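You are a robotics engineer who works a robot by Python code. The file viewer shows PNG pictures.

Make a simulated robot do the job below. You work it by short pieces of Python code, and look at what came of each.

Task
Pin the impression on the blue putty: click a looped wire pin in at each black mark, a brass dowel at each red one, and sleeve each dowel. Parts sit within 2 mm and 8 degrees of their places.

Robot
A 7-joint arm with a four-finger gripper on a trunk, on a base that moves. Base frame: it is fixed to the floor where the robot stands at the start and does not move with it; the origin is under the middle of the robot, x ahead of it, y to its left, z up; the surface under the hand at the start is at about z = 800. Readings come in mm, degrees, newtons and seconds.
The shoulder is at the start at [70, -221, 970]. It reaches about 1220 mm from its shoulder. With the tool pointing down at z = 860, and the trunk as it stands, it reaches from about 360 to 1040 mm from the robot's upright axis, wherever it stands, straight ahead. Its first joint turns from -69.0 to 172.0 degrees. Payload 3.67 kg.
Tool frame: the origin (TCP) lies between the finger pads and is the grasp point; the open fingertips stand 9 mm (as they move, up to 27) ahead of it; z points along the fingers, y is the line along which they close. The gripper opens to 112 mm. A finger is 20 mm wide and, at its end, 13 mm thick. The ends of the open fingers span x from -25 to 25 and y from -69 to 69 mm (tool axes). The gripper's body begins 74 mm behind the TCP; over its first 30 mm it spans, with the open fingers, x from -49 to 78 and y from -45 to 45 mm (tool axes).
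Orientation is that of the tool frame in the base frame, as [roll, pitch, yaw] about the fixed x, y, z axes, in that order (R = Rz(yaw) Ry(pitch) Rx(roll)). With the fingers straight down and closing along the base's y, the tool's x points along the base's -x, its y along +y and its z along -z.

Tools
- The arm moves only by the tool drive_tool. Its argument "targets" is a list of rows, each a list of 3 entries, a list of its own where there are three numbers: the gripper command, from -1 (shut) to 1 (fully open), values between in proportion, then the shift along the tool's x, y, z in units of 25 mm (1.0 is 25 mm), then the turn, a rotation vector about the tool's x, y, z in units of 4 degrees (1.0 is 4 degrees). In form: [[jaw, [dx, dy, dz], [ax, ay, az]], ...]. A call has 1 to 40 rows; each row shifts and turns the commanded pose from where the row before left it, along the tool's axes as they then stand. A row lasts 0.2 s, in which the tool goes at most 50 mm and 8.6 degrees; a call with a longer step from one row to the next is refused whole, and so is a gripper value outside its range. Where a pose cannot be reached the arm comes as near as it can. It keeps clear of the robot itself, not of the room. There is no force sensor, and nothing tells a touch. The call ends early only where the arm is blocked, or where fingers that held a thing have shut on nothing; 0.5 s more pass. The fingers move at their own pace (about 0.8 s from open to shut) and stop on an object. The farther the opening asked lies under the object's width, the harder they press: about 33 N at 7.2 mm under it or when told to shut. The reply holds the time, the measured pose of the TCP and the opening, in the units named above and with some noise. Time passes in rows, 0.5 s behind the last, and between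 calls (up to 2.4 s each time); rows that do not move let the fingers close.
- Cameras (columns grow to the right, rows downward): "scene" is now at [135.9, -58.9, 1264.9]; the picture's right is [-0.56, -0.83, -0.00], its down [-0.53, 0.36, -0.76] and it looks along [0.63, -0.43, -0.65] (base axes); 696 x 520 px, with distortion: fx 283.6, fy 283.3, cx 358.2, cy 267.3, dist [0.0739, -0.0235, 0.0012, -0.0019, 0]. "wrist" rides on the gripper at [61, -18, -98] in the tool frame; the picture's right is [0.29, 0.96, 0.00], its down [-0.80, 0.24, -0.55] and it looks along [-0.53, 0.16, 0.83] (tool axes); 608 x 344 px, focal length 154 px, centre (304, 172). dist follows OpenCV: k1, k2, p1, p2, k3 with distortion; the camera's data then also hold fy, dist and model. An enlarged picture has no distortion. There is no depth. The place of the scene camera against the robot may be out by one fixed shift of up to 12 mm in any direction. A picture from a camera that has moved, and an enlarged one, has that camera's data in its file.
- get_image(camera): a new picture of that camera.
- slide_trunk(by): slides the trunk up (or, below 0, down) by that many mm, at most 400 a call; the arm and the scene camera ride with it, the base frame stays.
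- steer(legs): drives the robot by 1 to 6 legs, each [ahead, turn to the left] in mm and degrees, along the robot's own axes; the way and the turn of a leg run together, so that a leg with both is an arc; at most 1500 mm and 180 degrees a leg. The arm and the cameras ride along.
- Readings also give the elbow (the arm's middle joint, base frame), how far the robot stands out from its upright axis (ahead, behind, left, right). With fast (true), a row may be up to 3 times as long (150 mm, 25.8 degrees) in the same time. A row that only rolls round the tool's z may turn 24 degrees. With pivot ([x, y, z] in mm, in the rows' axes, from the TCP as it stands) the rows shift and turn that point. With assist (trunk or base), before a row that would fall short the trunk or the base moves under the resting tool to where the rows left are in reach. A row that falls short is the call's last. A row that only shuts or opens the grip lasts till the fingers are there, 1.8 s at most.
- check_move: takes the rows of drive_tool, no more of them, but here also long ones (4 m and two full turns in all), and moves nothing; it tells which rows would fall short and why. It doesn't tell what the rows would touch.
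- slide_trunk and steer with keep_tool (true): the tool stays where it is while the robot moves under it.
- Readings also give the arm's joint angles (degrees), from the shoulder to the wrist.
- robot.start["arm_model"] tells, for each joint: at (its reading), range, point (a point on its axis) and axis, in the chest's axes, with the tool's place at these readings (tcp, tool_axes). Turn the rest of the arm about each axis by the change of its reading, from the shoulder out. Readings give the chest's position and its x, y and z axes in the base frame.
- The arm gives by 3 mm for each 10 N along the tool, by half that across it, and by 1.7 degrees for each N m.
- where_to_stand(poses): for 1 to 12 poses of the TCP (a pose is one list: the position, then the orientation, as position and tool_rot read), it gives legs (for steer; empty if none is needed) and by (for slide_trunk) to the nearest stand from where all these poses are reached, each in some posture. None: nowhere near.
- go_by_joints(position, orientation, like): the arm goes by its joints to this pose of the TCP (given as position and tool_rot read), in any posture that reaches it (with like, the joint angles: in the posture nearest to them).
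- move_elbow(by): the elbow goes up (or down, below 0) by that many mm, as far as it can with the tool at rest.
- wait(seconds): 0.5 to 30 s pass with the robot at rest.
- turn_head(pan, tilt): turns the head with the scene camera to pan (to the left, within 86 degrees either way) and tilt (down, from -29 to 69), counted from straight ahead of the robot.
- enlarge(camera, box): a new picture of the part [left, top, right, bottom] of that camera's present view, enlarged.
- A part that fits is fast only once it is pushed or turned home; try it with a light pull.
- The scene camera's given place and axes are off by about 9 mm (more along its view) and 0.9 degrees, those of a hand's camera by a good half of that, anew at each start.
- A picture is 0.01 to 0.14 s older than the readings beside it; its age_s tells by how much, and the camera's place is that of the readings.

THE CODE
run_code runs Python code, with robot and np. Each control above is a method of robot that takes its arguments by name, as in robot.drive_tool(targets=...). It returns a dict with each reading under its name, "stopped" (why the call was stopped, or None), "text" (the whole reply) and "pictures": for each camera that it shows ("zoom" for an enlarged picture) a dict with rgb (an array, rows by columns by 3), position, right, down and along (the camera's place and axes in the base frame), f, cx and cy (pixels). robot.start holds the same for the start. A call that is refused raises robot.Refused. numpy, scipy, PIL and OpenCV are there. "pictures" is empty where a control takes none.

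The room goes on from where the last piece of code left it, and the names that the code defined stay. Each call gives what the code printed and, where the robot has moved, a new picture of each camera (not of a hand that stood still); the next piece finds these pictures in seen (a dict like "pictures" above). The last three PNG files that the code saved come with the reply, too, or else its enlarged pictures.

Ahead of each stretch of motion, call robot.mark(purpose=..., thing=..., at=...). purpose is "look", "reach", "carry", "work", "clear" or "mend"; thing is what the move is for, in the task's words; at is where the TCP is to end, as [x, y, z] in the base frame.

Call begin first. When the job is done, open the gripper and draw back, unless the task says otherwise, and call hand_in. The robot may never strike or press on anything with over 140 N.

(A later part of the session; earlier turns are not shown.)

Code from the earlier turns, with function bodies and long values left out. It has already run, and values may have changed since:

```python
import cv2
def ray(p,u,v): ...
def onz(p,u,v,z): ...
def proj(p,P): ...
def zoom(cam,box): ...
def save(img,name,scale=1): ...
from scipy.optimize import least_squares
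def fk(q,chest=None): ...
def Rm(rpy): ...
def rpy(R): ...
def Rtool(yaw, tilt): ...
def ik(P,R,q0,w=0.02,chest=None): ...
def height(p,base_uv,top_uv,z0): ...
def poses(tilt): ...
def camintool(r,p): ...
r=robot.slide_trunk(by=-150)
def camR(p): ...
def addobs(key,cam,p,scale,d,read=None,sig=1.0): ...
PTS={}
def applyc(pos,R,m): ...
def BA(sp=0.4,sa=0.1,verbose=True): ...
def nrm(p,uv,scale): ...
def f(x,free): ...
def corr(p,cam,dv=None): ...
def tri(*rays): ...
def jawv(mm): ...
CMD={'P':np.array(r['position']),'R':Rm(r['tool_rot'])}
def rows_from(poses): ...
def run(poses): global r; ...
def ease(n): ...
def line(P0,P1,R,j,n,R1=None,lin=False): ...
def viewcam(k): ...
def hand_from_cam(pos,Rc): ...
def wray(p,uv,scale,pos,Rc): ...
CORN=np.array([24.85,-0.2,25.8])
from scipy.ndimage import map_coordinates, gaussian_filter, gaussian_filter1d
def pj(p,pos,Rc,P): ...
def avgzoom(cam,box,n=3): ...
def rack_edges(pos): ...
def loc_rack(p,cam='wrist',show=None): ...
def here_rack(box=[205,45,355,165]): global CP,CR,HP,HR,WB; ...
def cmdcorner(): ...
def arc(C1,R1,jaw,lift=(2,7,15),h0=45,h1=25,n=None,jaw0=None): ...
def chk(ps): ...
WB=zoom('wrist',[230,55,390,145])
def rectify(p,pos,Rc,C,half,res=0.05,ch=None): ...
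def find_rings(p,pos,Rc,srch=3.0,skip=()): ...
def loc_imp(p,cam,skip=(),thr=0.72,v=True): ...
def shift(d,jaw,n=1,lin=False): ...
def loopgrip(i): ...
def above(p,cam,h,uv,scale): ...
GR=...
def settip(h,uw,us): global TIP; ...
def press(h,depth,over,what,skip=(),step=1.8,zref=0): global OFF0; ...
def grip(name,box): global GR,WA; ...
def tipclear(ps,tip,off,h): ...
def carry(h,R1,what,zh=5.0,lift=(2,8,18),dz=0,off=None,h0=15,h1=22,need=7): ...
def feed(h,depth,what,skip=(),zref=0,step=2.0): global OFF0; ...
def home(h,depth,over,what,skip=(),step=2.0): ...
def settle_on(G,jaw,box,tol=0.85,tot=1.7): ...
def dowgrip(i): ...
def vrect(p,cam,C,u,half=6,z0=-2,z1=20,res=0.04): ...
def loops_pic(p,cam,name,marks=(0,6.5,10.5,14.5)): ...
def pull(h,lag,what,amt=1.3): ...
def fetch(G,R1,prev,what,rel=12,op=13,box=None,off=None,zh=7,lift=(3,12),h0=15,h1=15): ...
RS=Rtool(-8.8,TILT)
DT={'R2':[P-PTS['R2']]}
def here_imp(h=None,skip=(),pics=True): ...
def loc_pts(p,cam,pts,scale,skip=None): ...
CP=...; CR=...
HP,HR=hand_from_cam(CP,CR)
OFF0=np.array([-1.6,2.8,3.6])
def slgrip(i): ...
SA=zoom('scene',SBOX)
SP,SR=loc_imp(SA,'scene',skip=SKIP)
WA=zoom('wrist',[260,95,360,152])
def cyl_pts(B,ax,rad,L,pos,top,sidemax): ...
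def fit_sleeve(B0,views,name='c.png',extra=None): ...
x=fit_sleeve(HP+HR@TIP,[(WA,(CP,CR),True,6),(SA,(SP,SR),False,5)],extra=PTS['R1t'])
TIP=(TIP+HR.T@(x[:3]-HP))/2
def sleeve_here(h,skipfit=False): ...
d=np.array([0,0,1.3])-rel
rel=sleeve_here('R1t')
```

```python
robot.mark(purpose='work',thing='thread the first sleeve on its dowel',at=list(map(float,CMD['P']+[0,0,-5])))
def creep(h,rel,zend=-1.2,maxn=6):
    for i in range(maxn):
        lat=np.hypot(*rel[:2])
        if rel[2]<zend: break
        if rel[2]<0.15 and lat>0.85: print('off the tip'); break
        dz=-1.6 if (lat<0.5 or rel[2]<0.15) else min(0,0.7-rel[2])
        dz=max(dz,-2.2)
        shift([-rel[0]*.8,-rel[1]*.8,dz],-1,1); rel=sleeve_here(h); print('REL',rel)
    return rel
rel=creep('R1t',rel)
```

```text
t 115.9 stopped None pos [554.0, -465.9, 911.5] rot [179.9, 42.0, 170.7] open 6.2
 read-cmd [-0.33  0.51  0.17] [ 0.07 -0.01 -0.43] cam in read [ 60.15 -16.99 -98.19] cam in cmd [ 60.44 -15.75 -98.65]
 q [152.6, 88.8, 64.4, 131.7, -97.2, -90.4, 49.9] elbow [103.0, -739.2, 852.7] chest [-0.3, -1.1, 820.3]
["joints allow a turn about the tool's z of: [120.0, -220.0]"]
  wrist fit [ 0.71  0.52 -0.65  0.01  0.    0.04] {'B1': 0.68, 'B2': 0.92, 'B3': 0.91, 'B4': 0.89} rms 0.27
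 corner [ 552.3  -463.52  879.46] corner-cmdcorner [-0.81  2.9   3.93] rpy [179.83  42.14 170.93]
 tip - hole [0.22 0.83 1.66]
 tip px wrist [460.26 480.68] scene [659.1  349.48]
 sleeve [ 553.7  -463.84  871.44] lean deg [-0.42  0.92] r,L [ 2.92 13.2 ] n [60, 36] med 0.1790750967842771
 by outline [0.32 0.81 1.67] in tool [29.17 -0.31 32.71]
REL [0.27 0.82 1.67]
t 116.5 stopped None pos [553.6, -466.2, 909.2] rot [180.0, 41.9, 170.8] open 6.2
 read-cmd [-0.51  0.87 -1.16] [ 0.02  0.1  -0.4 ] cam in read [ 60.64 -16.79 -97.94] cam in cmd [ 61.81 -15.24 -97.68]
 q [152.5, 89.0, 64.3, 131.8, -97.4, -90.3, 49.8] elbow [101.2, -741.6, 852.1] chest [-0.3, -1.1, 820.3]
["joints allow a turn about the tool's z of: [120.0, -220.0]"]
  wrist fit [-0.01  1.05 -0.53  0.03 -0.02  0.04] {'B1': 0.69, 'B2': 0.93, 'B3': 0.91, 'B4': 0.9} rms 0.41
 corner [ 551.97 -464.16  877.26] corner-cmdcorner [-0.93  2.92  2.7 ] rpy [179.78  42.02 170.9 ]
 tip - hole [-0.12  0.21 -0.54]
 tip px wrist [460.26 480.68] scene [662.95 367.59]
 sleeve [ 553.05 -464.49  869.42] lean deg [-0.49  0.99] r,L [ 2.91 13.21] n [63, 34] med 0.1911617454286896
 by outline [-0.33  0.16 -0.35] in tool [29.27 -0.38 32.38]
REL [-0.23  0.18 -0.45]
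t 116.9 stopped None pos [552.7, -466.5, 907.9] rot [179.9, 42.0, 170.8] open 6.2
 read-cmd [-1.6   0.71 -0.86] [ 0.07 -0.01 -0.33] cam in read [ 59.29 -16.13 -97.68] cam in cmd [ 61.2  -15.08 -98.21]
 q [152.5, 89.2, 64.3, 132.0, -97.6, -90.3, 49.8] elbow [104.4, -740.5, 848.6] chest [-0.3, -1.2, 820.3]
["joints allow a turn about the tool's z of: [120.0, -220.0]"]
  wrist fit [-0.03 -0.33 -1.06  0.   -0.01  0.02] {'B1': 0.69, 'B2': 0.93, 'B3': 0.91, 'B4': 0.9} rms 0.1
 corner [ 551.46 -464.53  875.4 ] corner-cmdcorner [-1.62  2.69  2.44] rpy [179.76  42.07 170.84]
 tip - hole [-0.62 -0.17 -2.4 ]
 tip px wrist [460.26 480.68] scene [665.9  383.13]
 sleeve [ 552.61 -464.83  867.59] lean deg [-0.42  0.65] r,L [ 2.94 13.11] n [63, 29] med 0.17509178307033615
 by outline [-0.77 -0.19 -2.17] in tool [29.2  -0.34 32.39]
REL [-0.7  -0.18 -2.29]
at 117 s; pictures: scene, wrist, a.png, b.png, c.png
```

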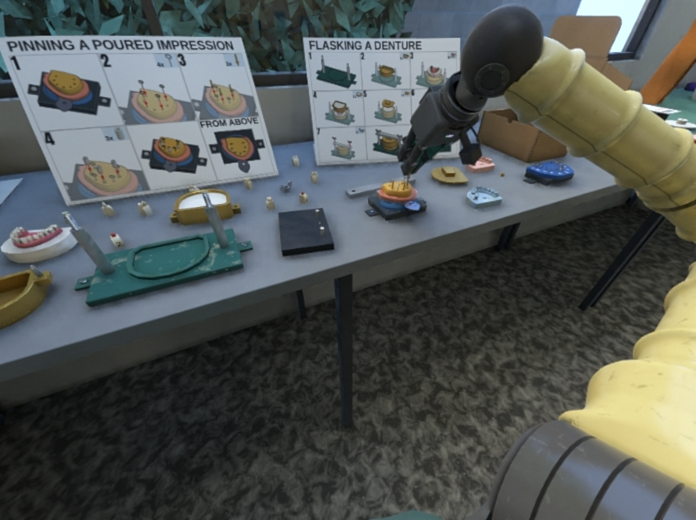

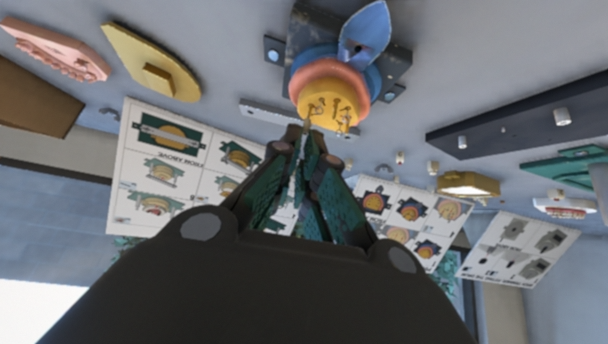

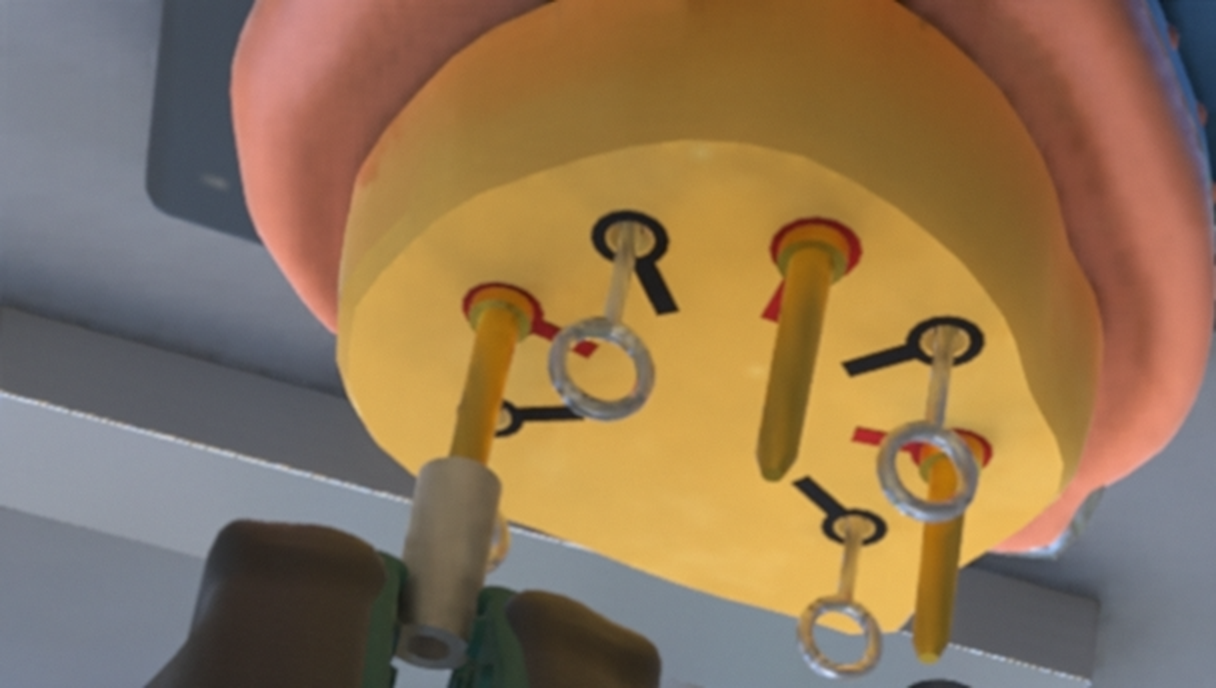

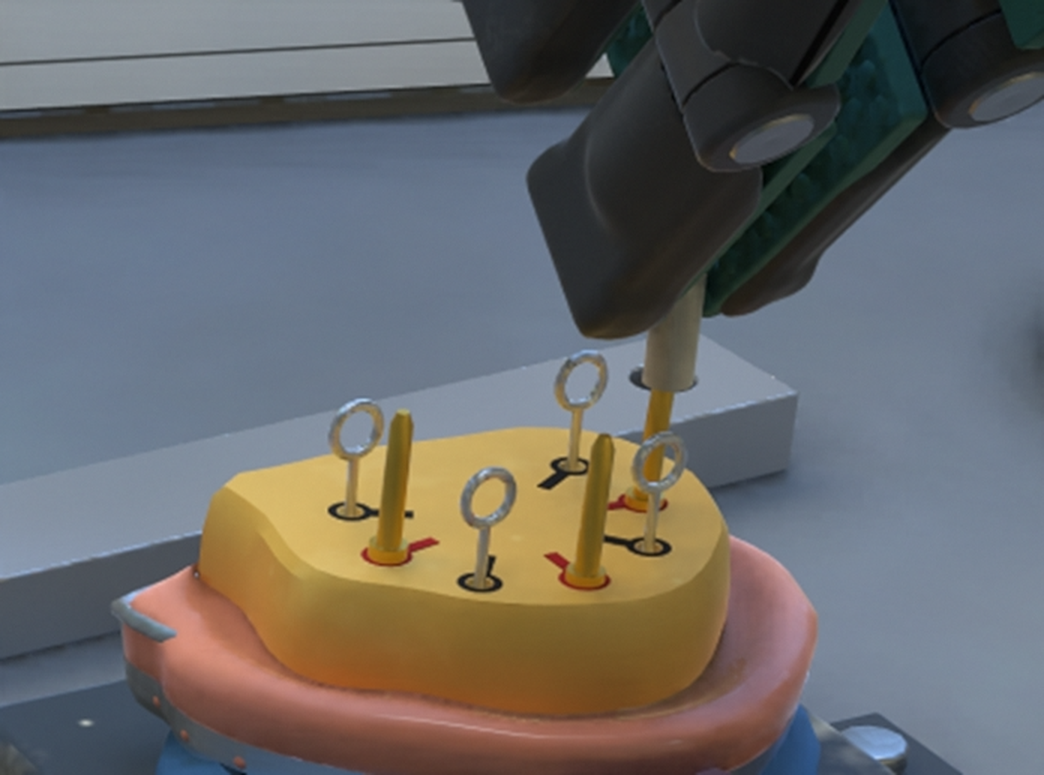

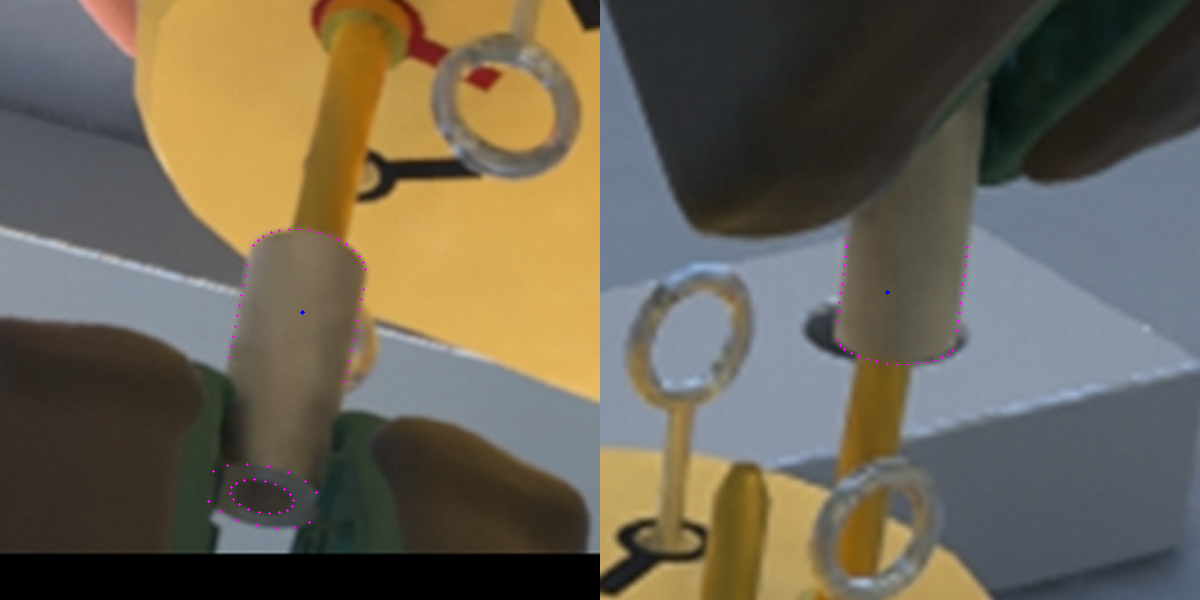

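```python
def slide(h,rel,over,what,off):
    global OFF0
    OFF0=np.array(off); top=PTS[h+'t']; seat=np.r_[PTS[h][:2]*.7+top[:2]*.3,top[2]-16.5]; PTS[h+'s']=seat
    now=top+rel; cur=HP+HR@CORN-cmdcorner(); base=CMD['P']+cur-OFF0
    tot=now[2]-seat[2]+over; zs=np.r_[1.2,np.linspace(1.2,tot,int(np.ceil((tot-1.2)/2.4))+1)[1:]]; ps=[]
    for z in zs:
        a=min(1,z/(tot-over)); xy=top[:2]*(1-a)+seat[:2]*a
        ps.append((base+np.r_[xy-now[:2],-z],CMD['R'],-1))
    robot.mark(purpose='work',thing=what,at=list(map(float,ps[-1][0])))
    run(ps); rel=sleeve_here(h+'s'); lag=HP+HR@CORN-cmdcorner()-OFF0; print('REL',rel,'lag',lag); return rel,lag
WBOX=[260,72,400,151]; ABOX=[270,88,370,145]
rel,lag=slide('R1',rel,1.0,'slide the first sleeve down its dowel',[-1.3,2.8,2.8])
```

```text
t 118.6 stopped None pos [553.3, -466.7, 894.0] rot [179.8, 42.2, 170.7] open 6.2
 read-cmd [-1.65  0.31  0.81] [ 0.12 -0.22 -0.37] cam in read [ 60.43 -16.61 -97.64] cam in cmd [ 61.58 -15.94 -99.19]
 q [151.8, 90.2, 63.5, 132.9, -98.9, -89.4, 50.0] elbow [98.5, -744.5, 839.0] chest [-0.4, -1.1, 820.4]
["joints allow a turn about the tool's z of: [120.0, -220.0]"]
  wrist fit [ 0.41  0.67 -0.21 -0.01  0.01  0.01] {'B1': 0.25, 'B2': 0.91, 'B3': 0.92, 'B4': 0.81} rms 0.1
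 corner [ 552.33 -464.37  861.31] corner-cmdcorner [-1.4   2.65  3.92] rpy [179.78  42.27 170.89]
 tip - hole [-0.   -0.15  0.01]
 tip px wrist [460.26 384.08] scene [644.89 494.21]
 sleeve [ 553.42 -464.59  852.69] lean deg [-0.18  0.14] r,L [ 2.93 13.89] n [41, 28] med 0.1793993128733549
 by outline [-0.23 -0.08 -0.58] in tool [29.83 -0.27 32.93]
REL [-0.12 -0.11 -0.29] lag [-0.1  -0.15  1.12]
at 119 s; pictures: scene, wrist, a.png, b.png, c.png
```

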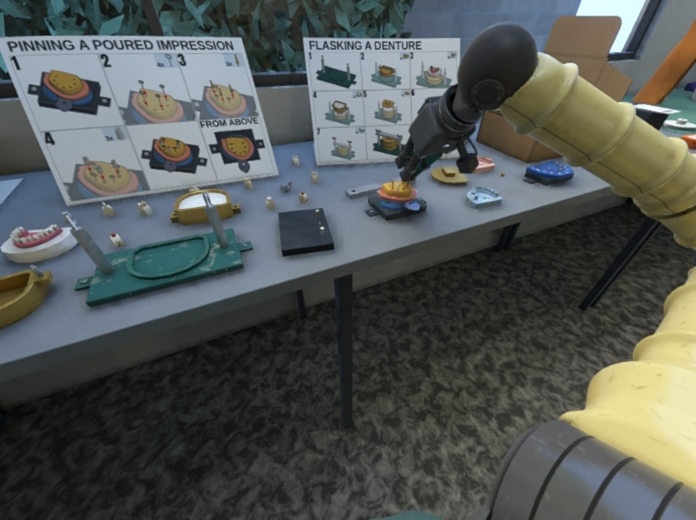

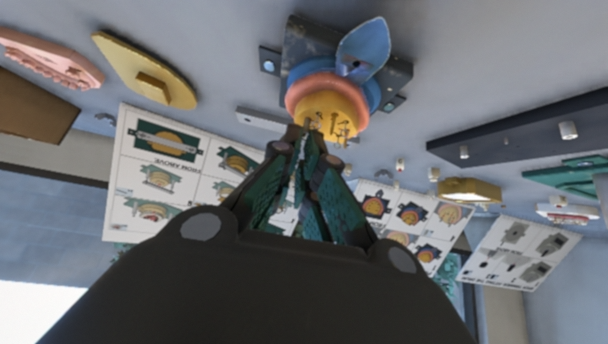

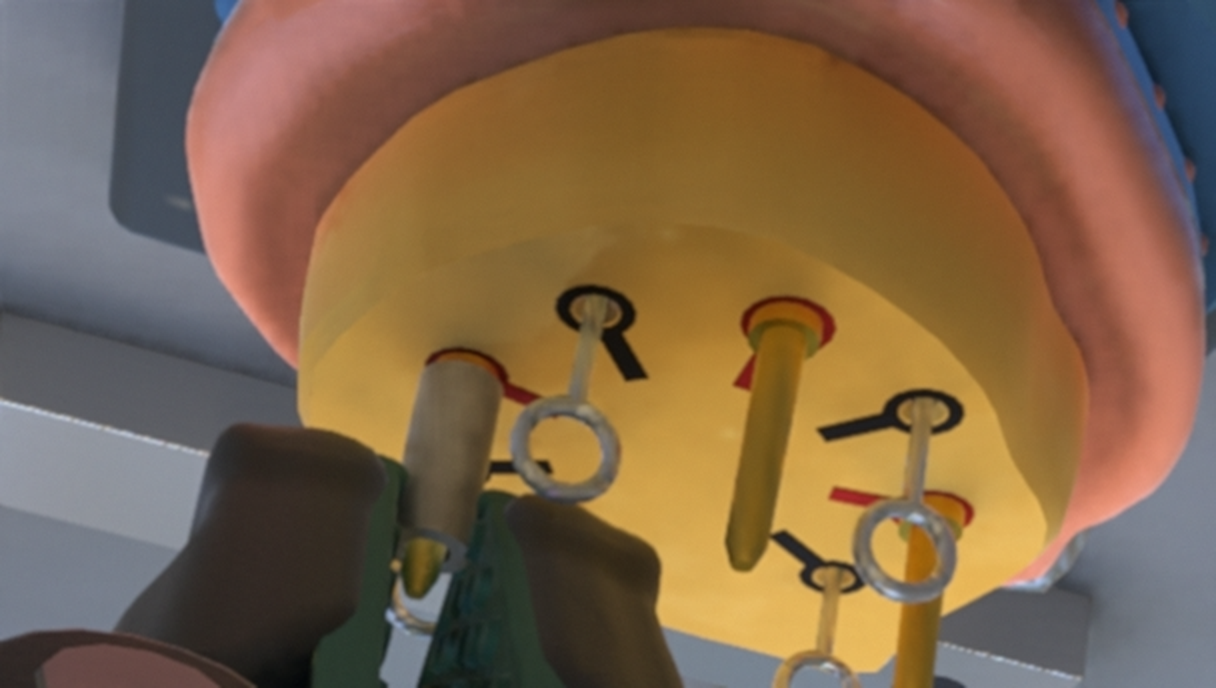

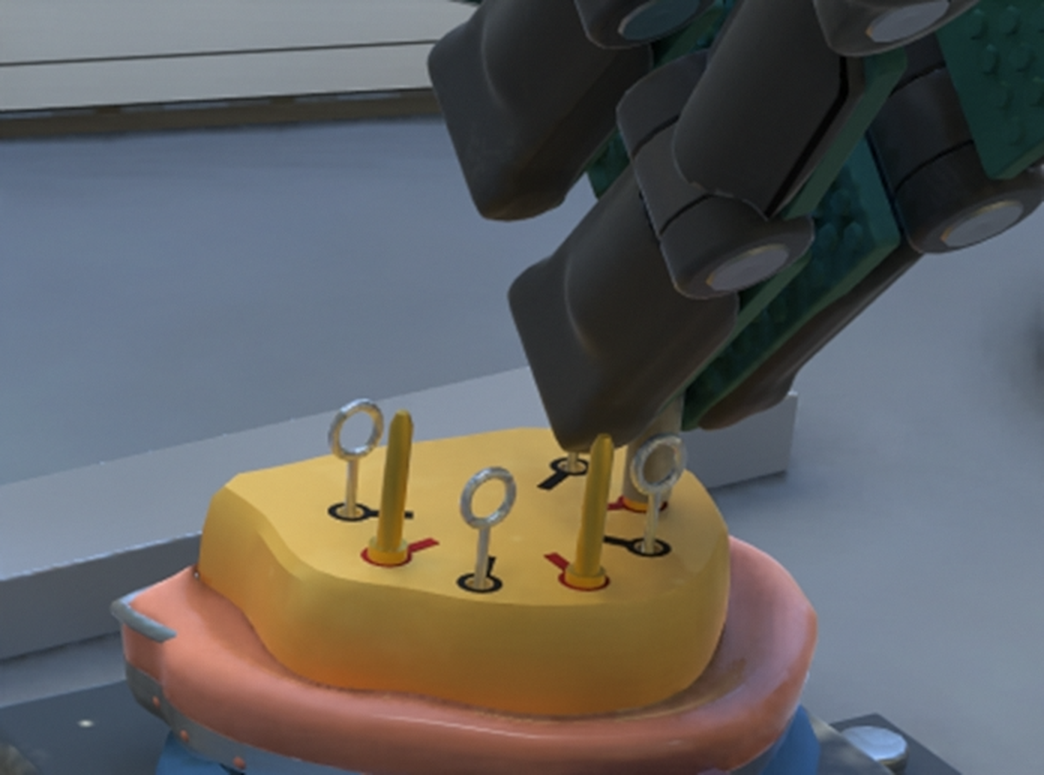

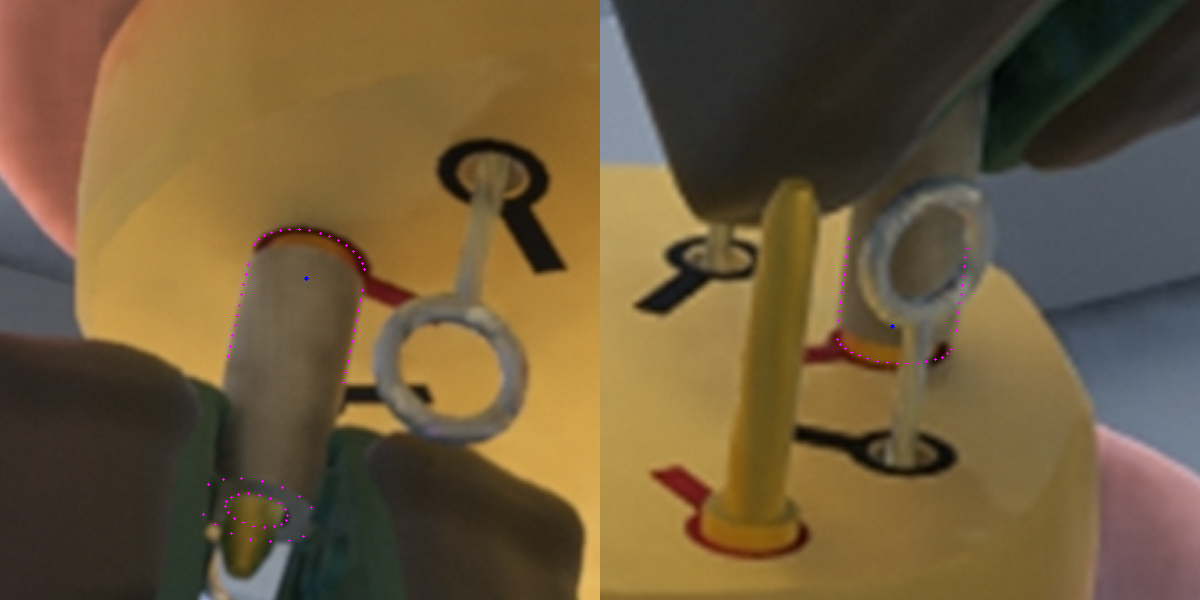

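```python
robot.mark(purpose='work',thing='press the first sleeve home',at=list(map(float,CMD['P']+[0,0,-3.2])))
shift([0.1,0.1,-3.2],-1,2,lin=True); here_imp('R1s'); lag=HP+HR@CORN-cmdcorner()-OFF0; print('lag',lag); WP=WA
rel,lag=pull('R1s',lag,'light pull on the first sleeve',amt=1.7)
save(np.hstack([WP['rgb'][130:330,150:350],WA['rgb'][130:330,150:350]]),'c.png',3)
```

```text
t 119.0 stopped None pos [553.1, -466.6, 893.8] rot [179.9, 42.4, 170.8] open 6.2
 read-cmd [-1.95  0.31  3.81] [ 0.01 -0.41 -0.33] cam in read [ 60.67 -16.41 -97.41] cam in cmd [  60.36  -15.8  -101.18]
 q [151.8, 90.3, 63.5, 133.0, -99.1, -89.4, 50.0] elbow [96.8, -741.8, 835.2] chest [-0.5, -0.7, 820.5]
["joints allow a turn about the tool's z of: [120.0, -220.0]"]
  wrist fit [ 0.45  1.23 -0.35 -0.01  0.04 -0.02] {'B1': 0.2, 'B2': 0.92, 'B3': 0.9, 'B4': 0.81} rms 0.24
 corner [ 552.19 -464.4   861.14] corner-cmdcorner [-1.64  2.52  6.95] rpy [179.92  42.43 170.86]
 tip - hole [-0.12 -0.19 -0.16]
 tip px wrist [460.26 384.08] scene [647.32 498.93]
lag [-0.34 -0.28  4.15]
t 120.0 stopped None pos [554.3, -467.3, 896.4] rot [179.9, 41.9, 170.7] open 6.2
 read-cmd [-0.55 -0.23  0.56] [ 0.09  0.09 -0.43] cam in read [ 59.94 -17.19 -99.36] cam in cmd [  59.88  -16.7  -100.29]
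 q [151.9, 90.0, 63.6, 132.6, -98.5, -89.6, 49.8] elbow [103.5, -743.5, 839.2] chest [-0.3, -1.0, 820.3]
["joints allow a turn about the tool's z of: [120.0, -220.0]"]
  wrist fit [ 0.98 -1.15  0.1   0.03  0.01  0.02] {'B1': 0.53, 'B2': 0.92, 'B3': 0.94, 'B4': 0.81} rms 0.17
 corner [ 552.19 -465.19  863.58] corner-cmdcorner [-1.44  1.89  3.55] rpy [179.7   42.05 170.72]
 tip - hole [-0.17 -0.96  2.28]
 tip px wrist [460.26 384.08] scene [653.92 474.44]
 lag [-0.14 -0.91  0.75]
at 120 s; pictures: scene, wrist, a.png, b.png, c.png
```

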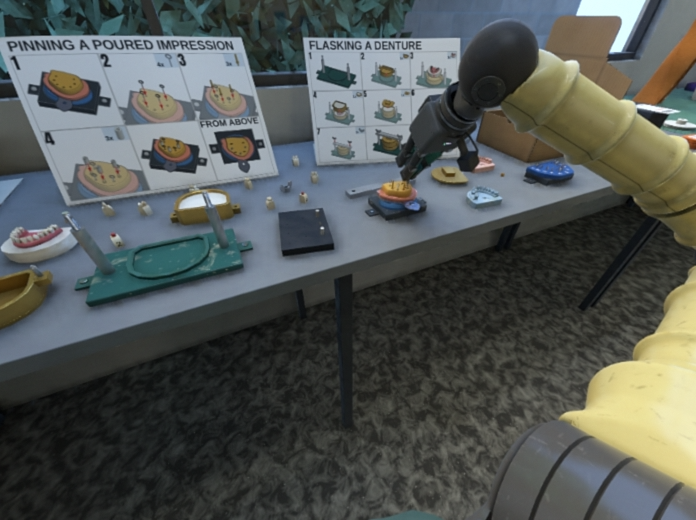

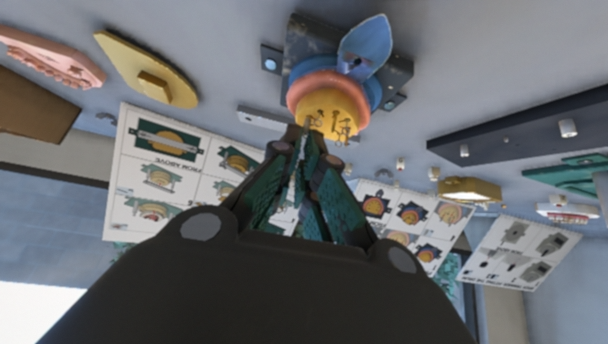

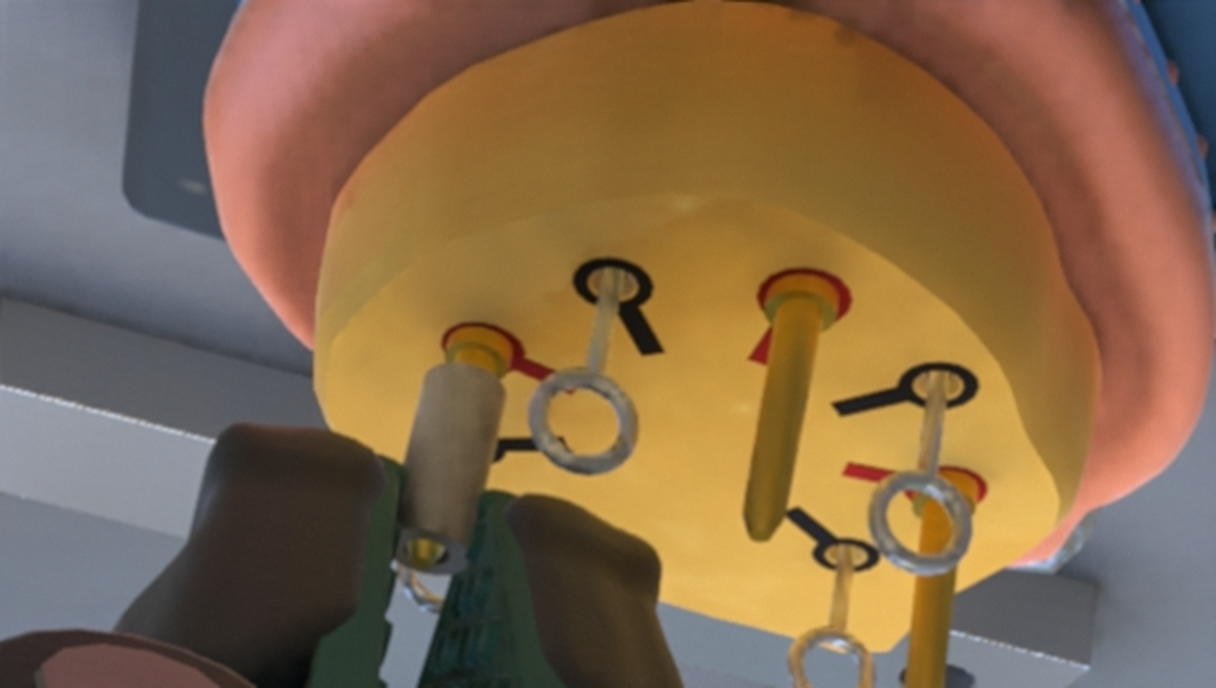

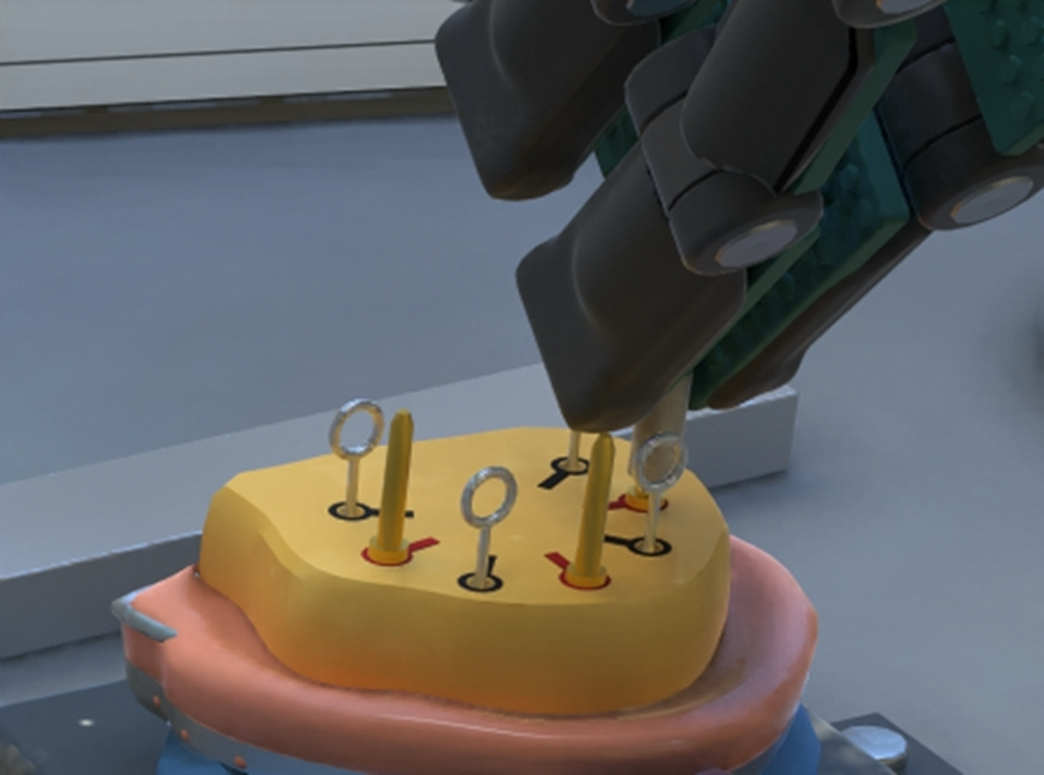

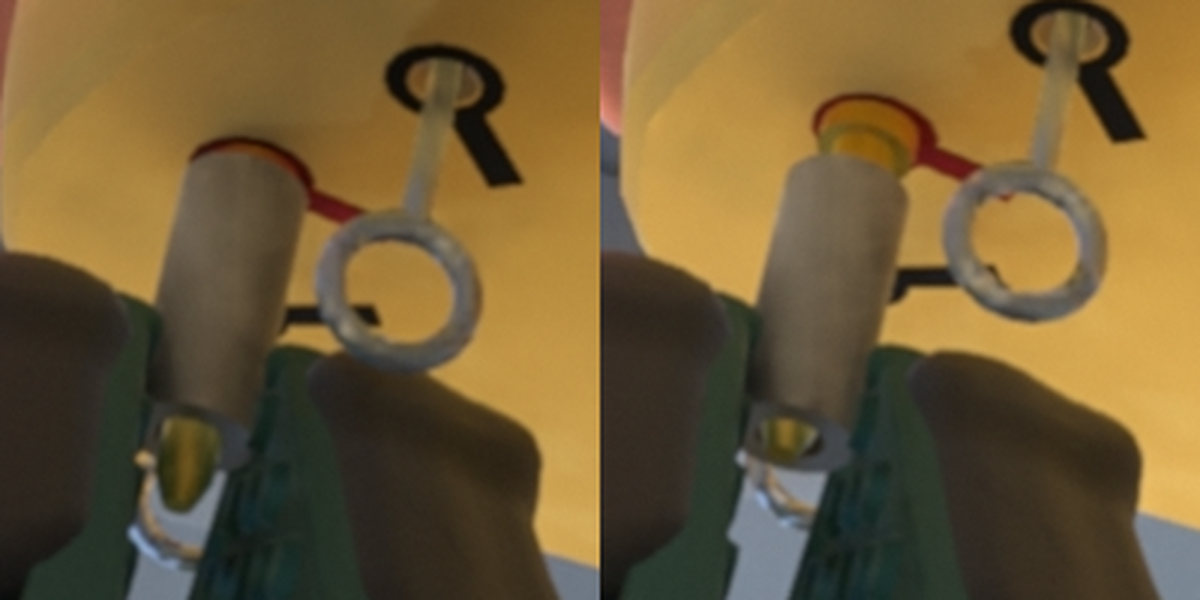

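```python
WBOX=[260,60,400,139]; ABOX=[270,84,370,141]
d=PTS['R1t']+[0,0,4.0]-(HP+HR@TIP); d[1]-=0.3
robot.mark(purpose='work',thing='lift the first sleeve clear to press it home again',at=list(map(float,CMD['P']+d)))
P0=CMD['P']; run([(P0+np.r_[d[:2]*min(1,t*4),d[2]*t],CMD['R'],-1) for t in (.12,.35,.62,.87,1)])
rel=sleeve_here('R1t'); print(rel)
```

```text
t 121.3 stopped None pos [552.2, -466.5, 914.3] rot [179.9, 42.1, 170.8] open 6.2
 read-cmd [-2.55  0.05  0.24] [ 0.06 -0.11 -0.33] cam in read [ 59.75 -16.82 -97.82] cam in cmd [ 61.72 -16.56 -99.63]
 q [152.9, 88.6, 64.4, 131.5, -97.0, -90.6, 49.8] elbow [106.2, -741.2, 854.0] chest [-0.4, -1.1, 820.3]
["joints allow a turn about the tool's z of: [120.0, -220.0]"]
  wrist fit [ 1.36  1.22 -0.15 -0.01  0.02  0.04] {'B1': 0.68, 'B2': 0.92, 'B3': 0.91, 'B4': 0.9} rms 0.24
 corner [ 551.68 -463.56  882.57] corner-cmdcorner [-1.84  3.01  4.31] rpy [179.87  42.2  170.92]
 tip - hole [-0.39  0.79  4.76]
 tip px wrist [460.26 432.48] scene [665.6 325.8]
 sleeve [ 553.15 -463.48  874.63] lean deg [-1.12 -1.01] r,L [ 2.89 13.25] n [58, 32] med 0.15711072444425916
 by outline [-0.23  1.17  4.86] in tool [29.12  0.1  32.65]
[-0.31  0.98  4.81]
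at 121 s; pictures: scene, wrist, a.png, b.png, c.png
```

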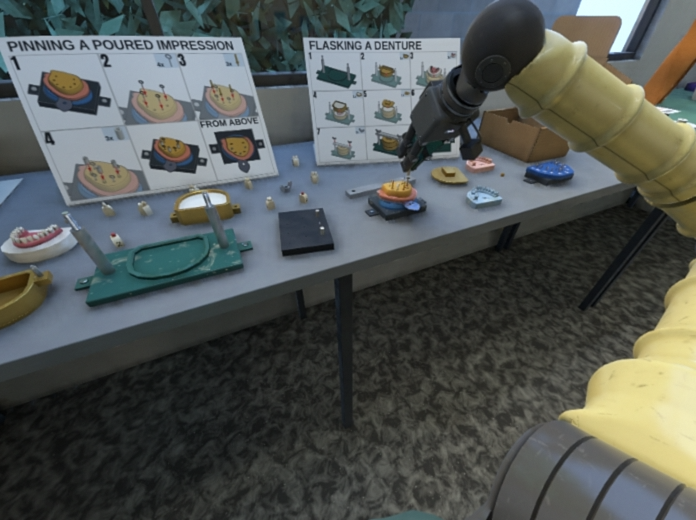

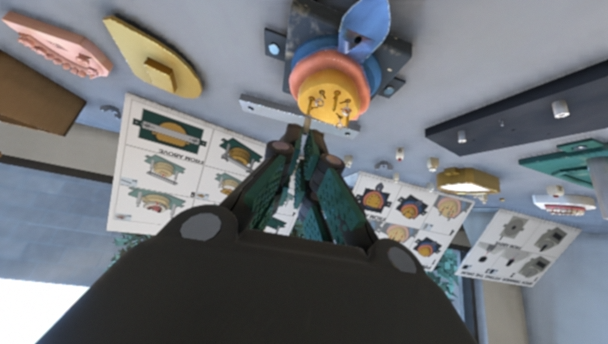

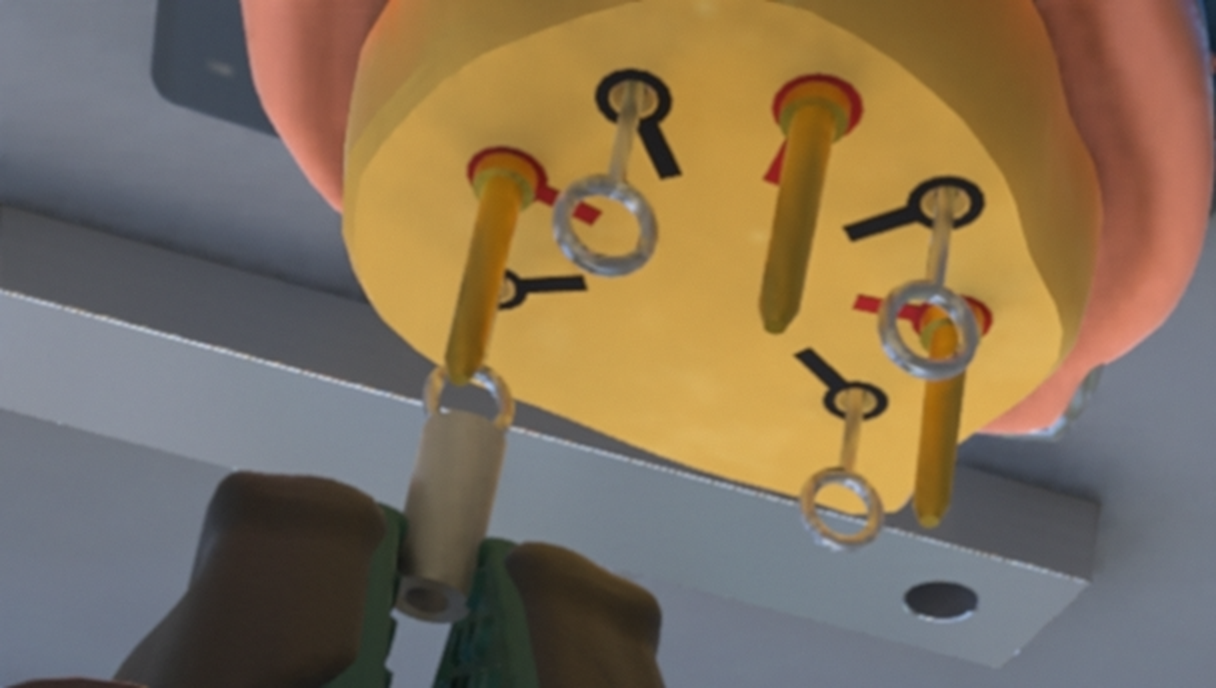

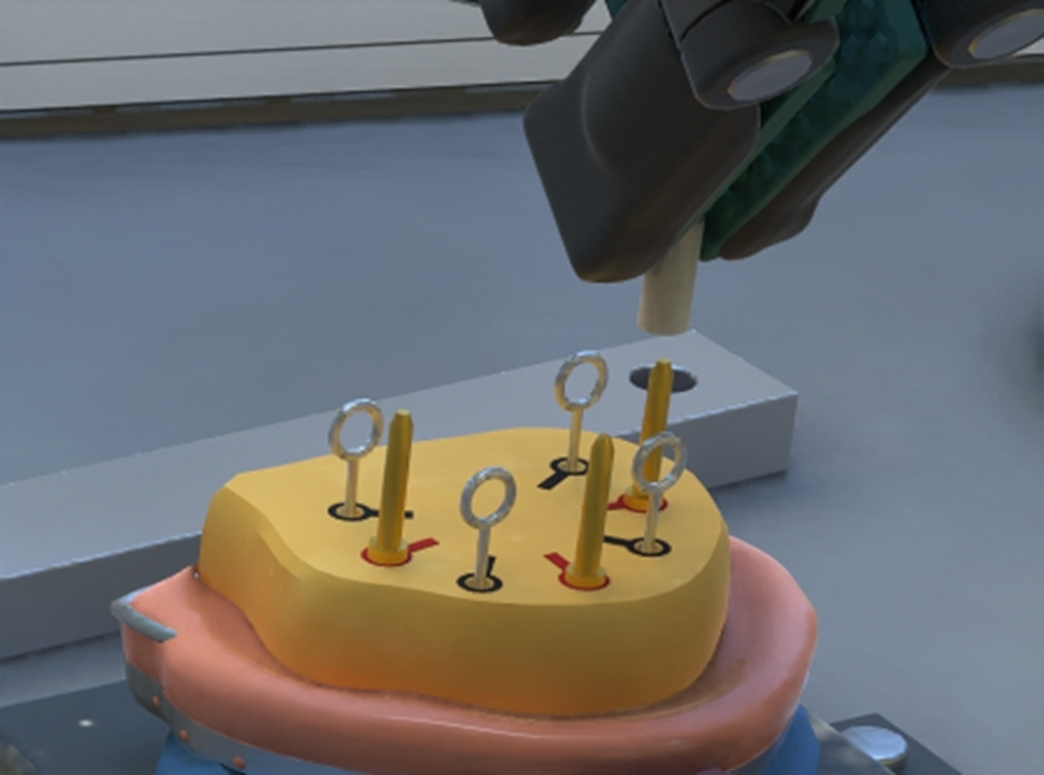

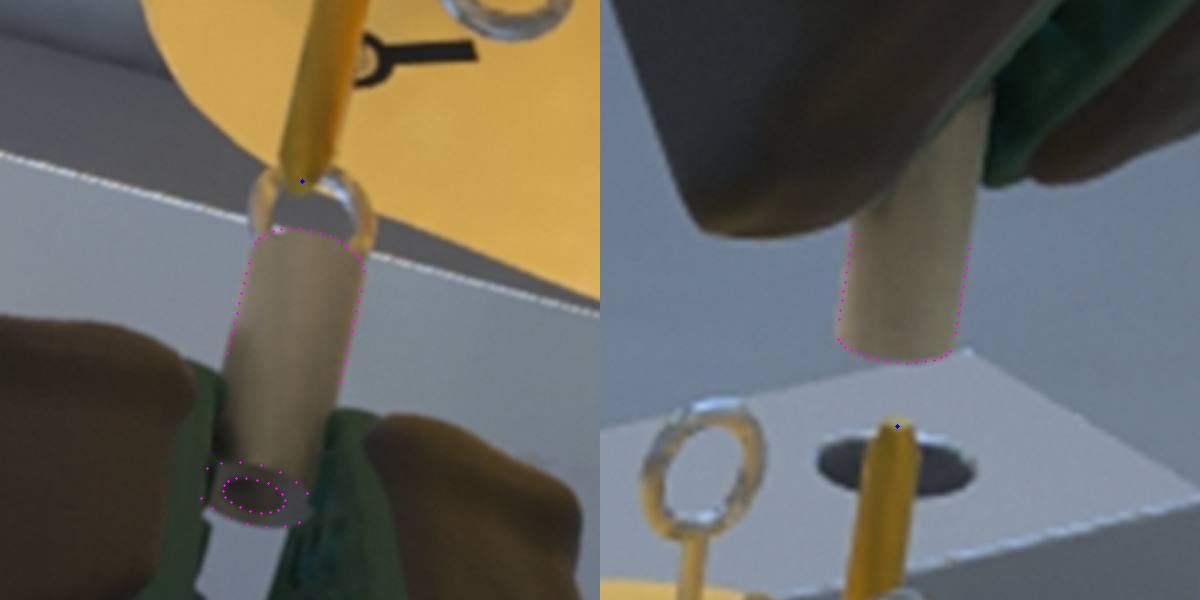

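```python
TIP=np.array([29.18,0.05,32.65]); rel=HP+HR@TIP-PTS['R1t']
robot.mark(purpose='work',thing='thread the first sleeve on its dowel and press it home',at=list(map(float,CMD['P']+[0,0,-21])))
import io,contextlib
def quiet(f,*a,**k):
    b=io.StringIO()
    with contextlib.redirect_stdout(b): o=f(*a,**k)
    print('\n'.join(l for l in b.getvalue().split('\n') if l.startswith('REL') or l.startswith('off') or (l.startswith('t ') and 'stopped None' not in l))); return o
rel=quiet(creep,'R1t',rel)
def state(h):
    o=HP+HR@CORN-cmdcorner(); rel=HP+HR@TIP-PTS[h]; print('cmdz',round(cmdcorner()[2],2),'rel',rel,'off',o,'rpy',rpy(HR),'ax',np.array(r['chest axes'])[2,:2]*1e4); return rel
if rel[2]<-1.1:
    WBOX=[260,72,400,151]; ABOX=[270,88,370,145]
    d=PTS['R1s']+[-.1,-.05,6.5]-(PTS['R1t']+rel)
    quiet(shift,d,-1,3,lin=True); quiet(here_imp,pics=False); rel=state('R1s')
    for i in range(14):
        if cmdcorner()[2]<853.9: break
        quiet(shift,[-rel[0]*.4,-rel[1]*.4,-1.0],-1,1); quiet(here_imp,pics=False); rel=state('R1s')
    quiet(here_imp,'R1s')
```

```text
REL [0.18 0.24 0.86]
REL [ 0.31 -0.48 -0.67]
REL [ 0.16  0.21 -2.37]


cmdz 865.22 rel [ 0.36 -0.67  7.33] off [-0.76  2.17  3.36] rpy [179.77  42.06 170.9 ] ax [ 1. -7.]


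cmdz 864.22 rel [ 0.27 -0.76  7.44] off [-0.71  1.8   4.47] rpy [179.71  42.07 170.87] ax [ 1. -5.]


cmdz 863.22 rel [-0.55 -0.27  6.2 ] off [-1.44  2.    4.22] rpy [179.83  42.22 170.89] ax [ 2. -7.]


cmdz 862.22 rel [-0.72  0.23  5.87] off [-1.83  2.4   4.9 ] rpy [179.84  42.2  170.87] ax [ 1. -7.]


cmdz 861.22 rel [0.44 0.57 3.88] off [-0.92  2.83  3.91] rpy [179.88  42.01 170.9 ] ax [ 0. -7.]


cmdz 860.22 rel [-0.25  0.41  2.49] off [-1.46  2.89  3.52] rpy [179.87  42.14 170.91] ax [ 1. -8.]


cmdz 859.22 rel [0.15 0.   1.78] off [-1.15  2.64  3.8 ] rpy [179.79  42.1  170.86] ax [ 1. -7.]


cmdz 858.22 rel [ 0.11 -0.09  0.43] off [-1.13  2.56  3.46] rpy [179.83  42.15 170.9 ] ax [ 1. -6.]


cmdz 857.22 rel [-0.29 -0.07  0.24] off [-1.51  2.55  4.27] rpy [179.84  42.27 170.96] ax [ 2. -6.]


cmdz 856.22 rel [-0.13 -0.04  0.05] off [-1.46  2.54  5.08] rpy [179.77  42.25 170.93] ax [ 1. -5.]


cmdz 855.22 rel [-0.01 -0.14 -0.07] off [-1.43  2.44  5.95] rpy [179.8   42.52 170.84] ax [ 0. -4.]


cmdz 854.22 rel [-0.34 -0.16  0.02] off [-1.78  2.36  7.04] rpy [179.84  42.61 170.86] ax [ 0. -3.]


cmdz 853.22 rel [-0.19 -0.13 -0.2 ] off [-1.78  2.33  7.81] rpy [179.81  42.74 170.84] ax [-1. -2.]
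at 129 s; pictures: scene, wrist, c.png, a.png, b.png
```

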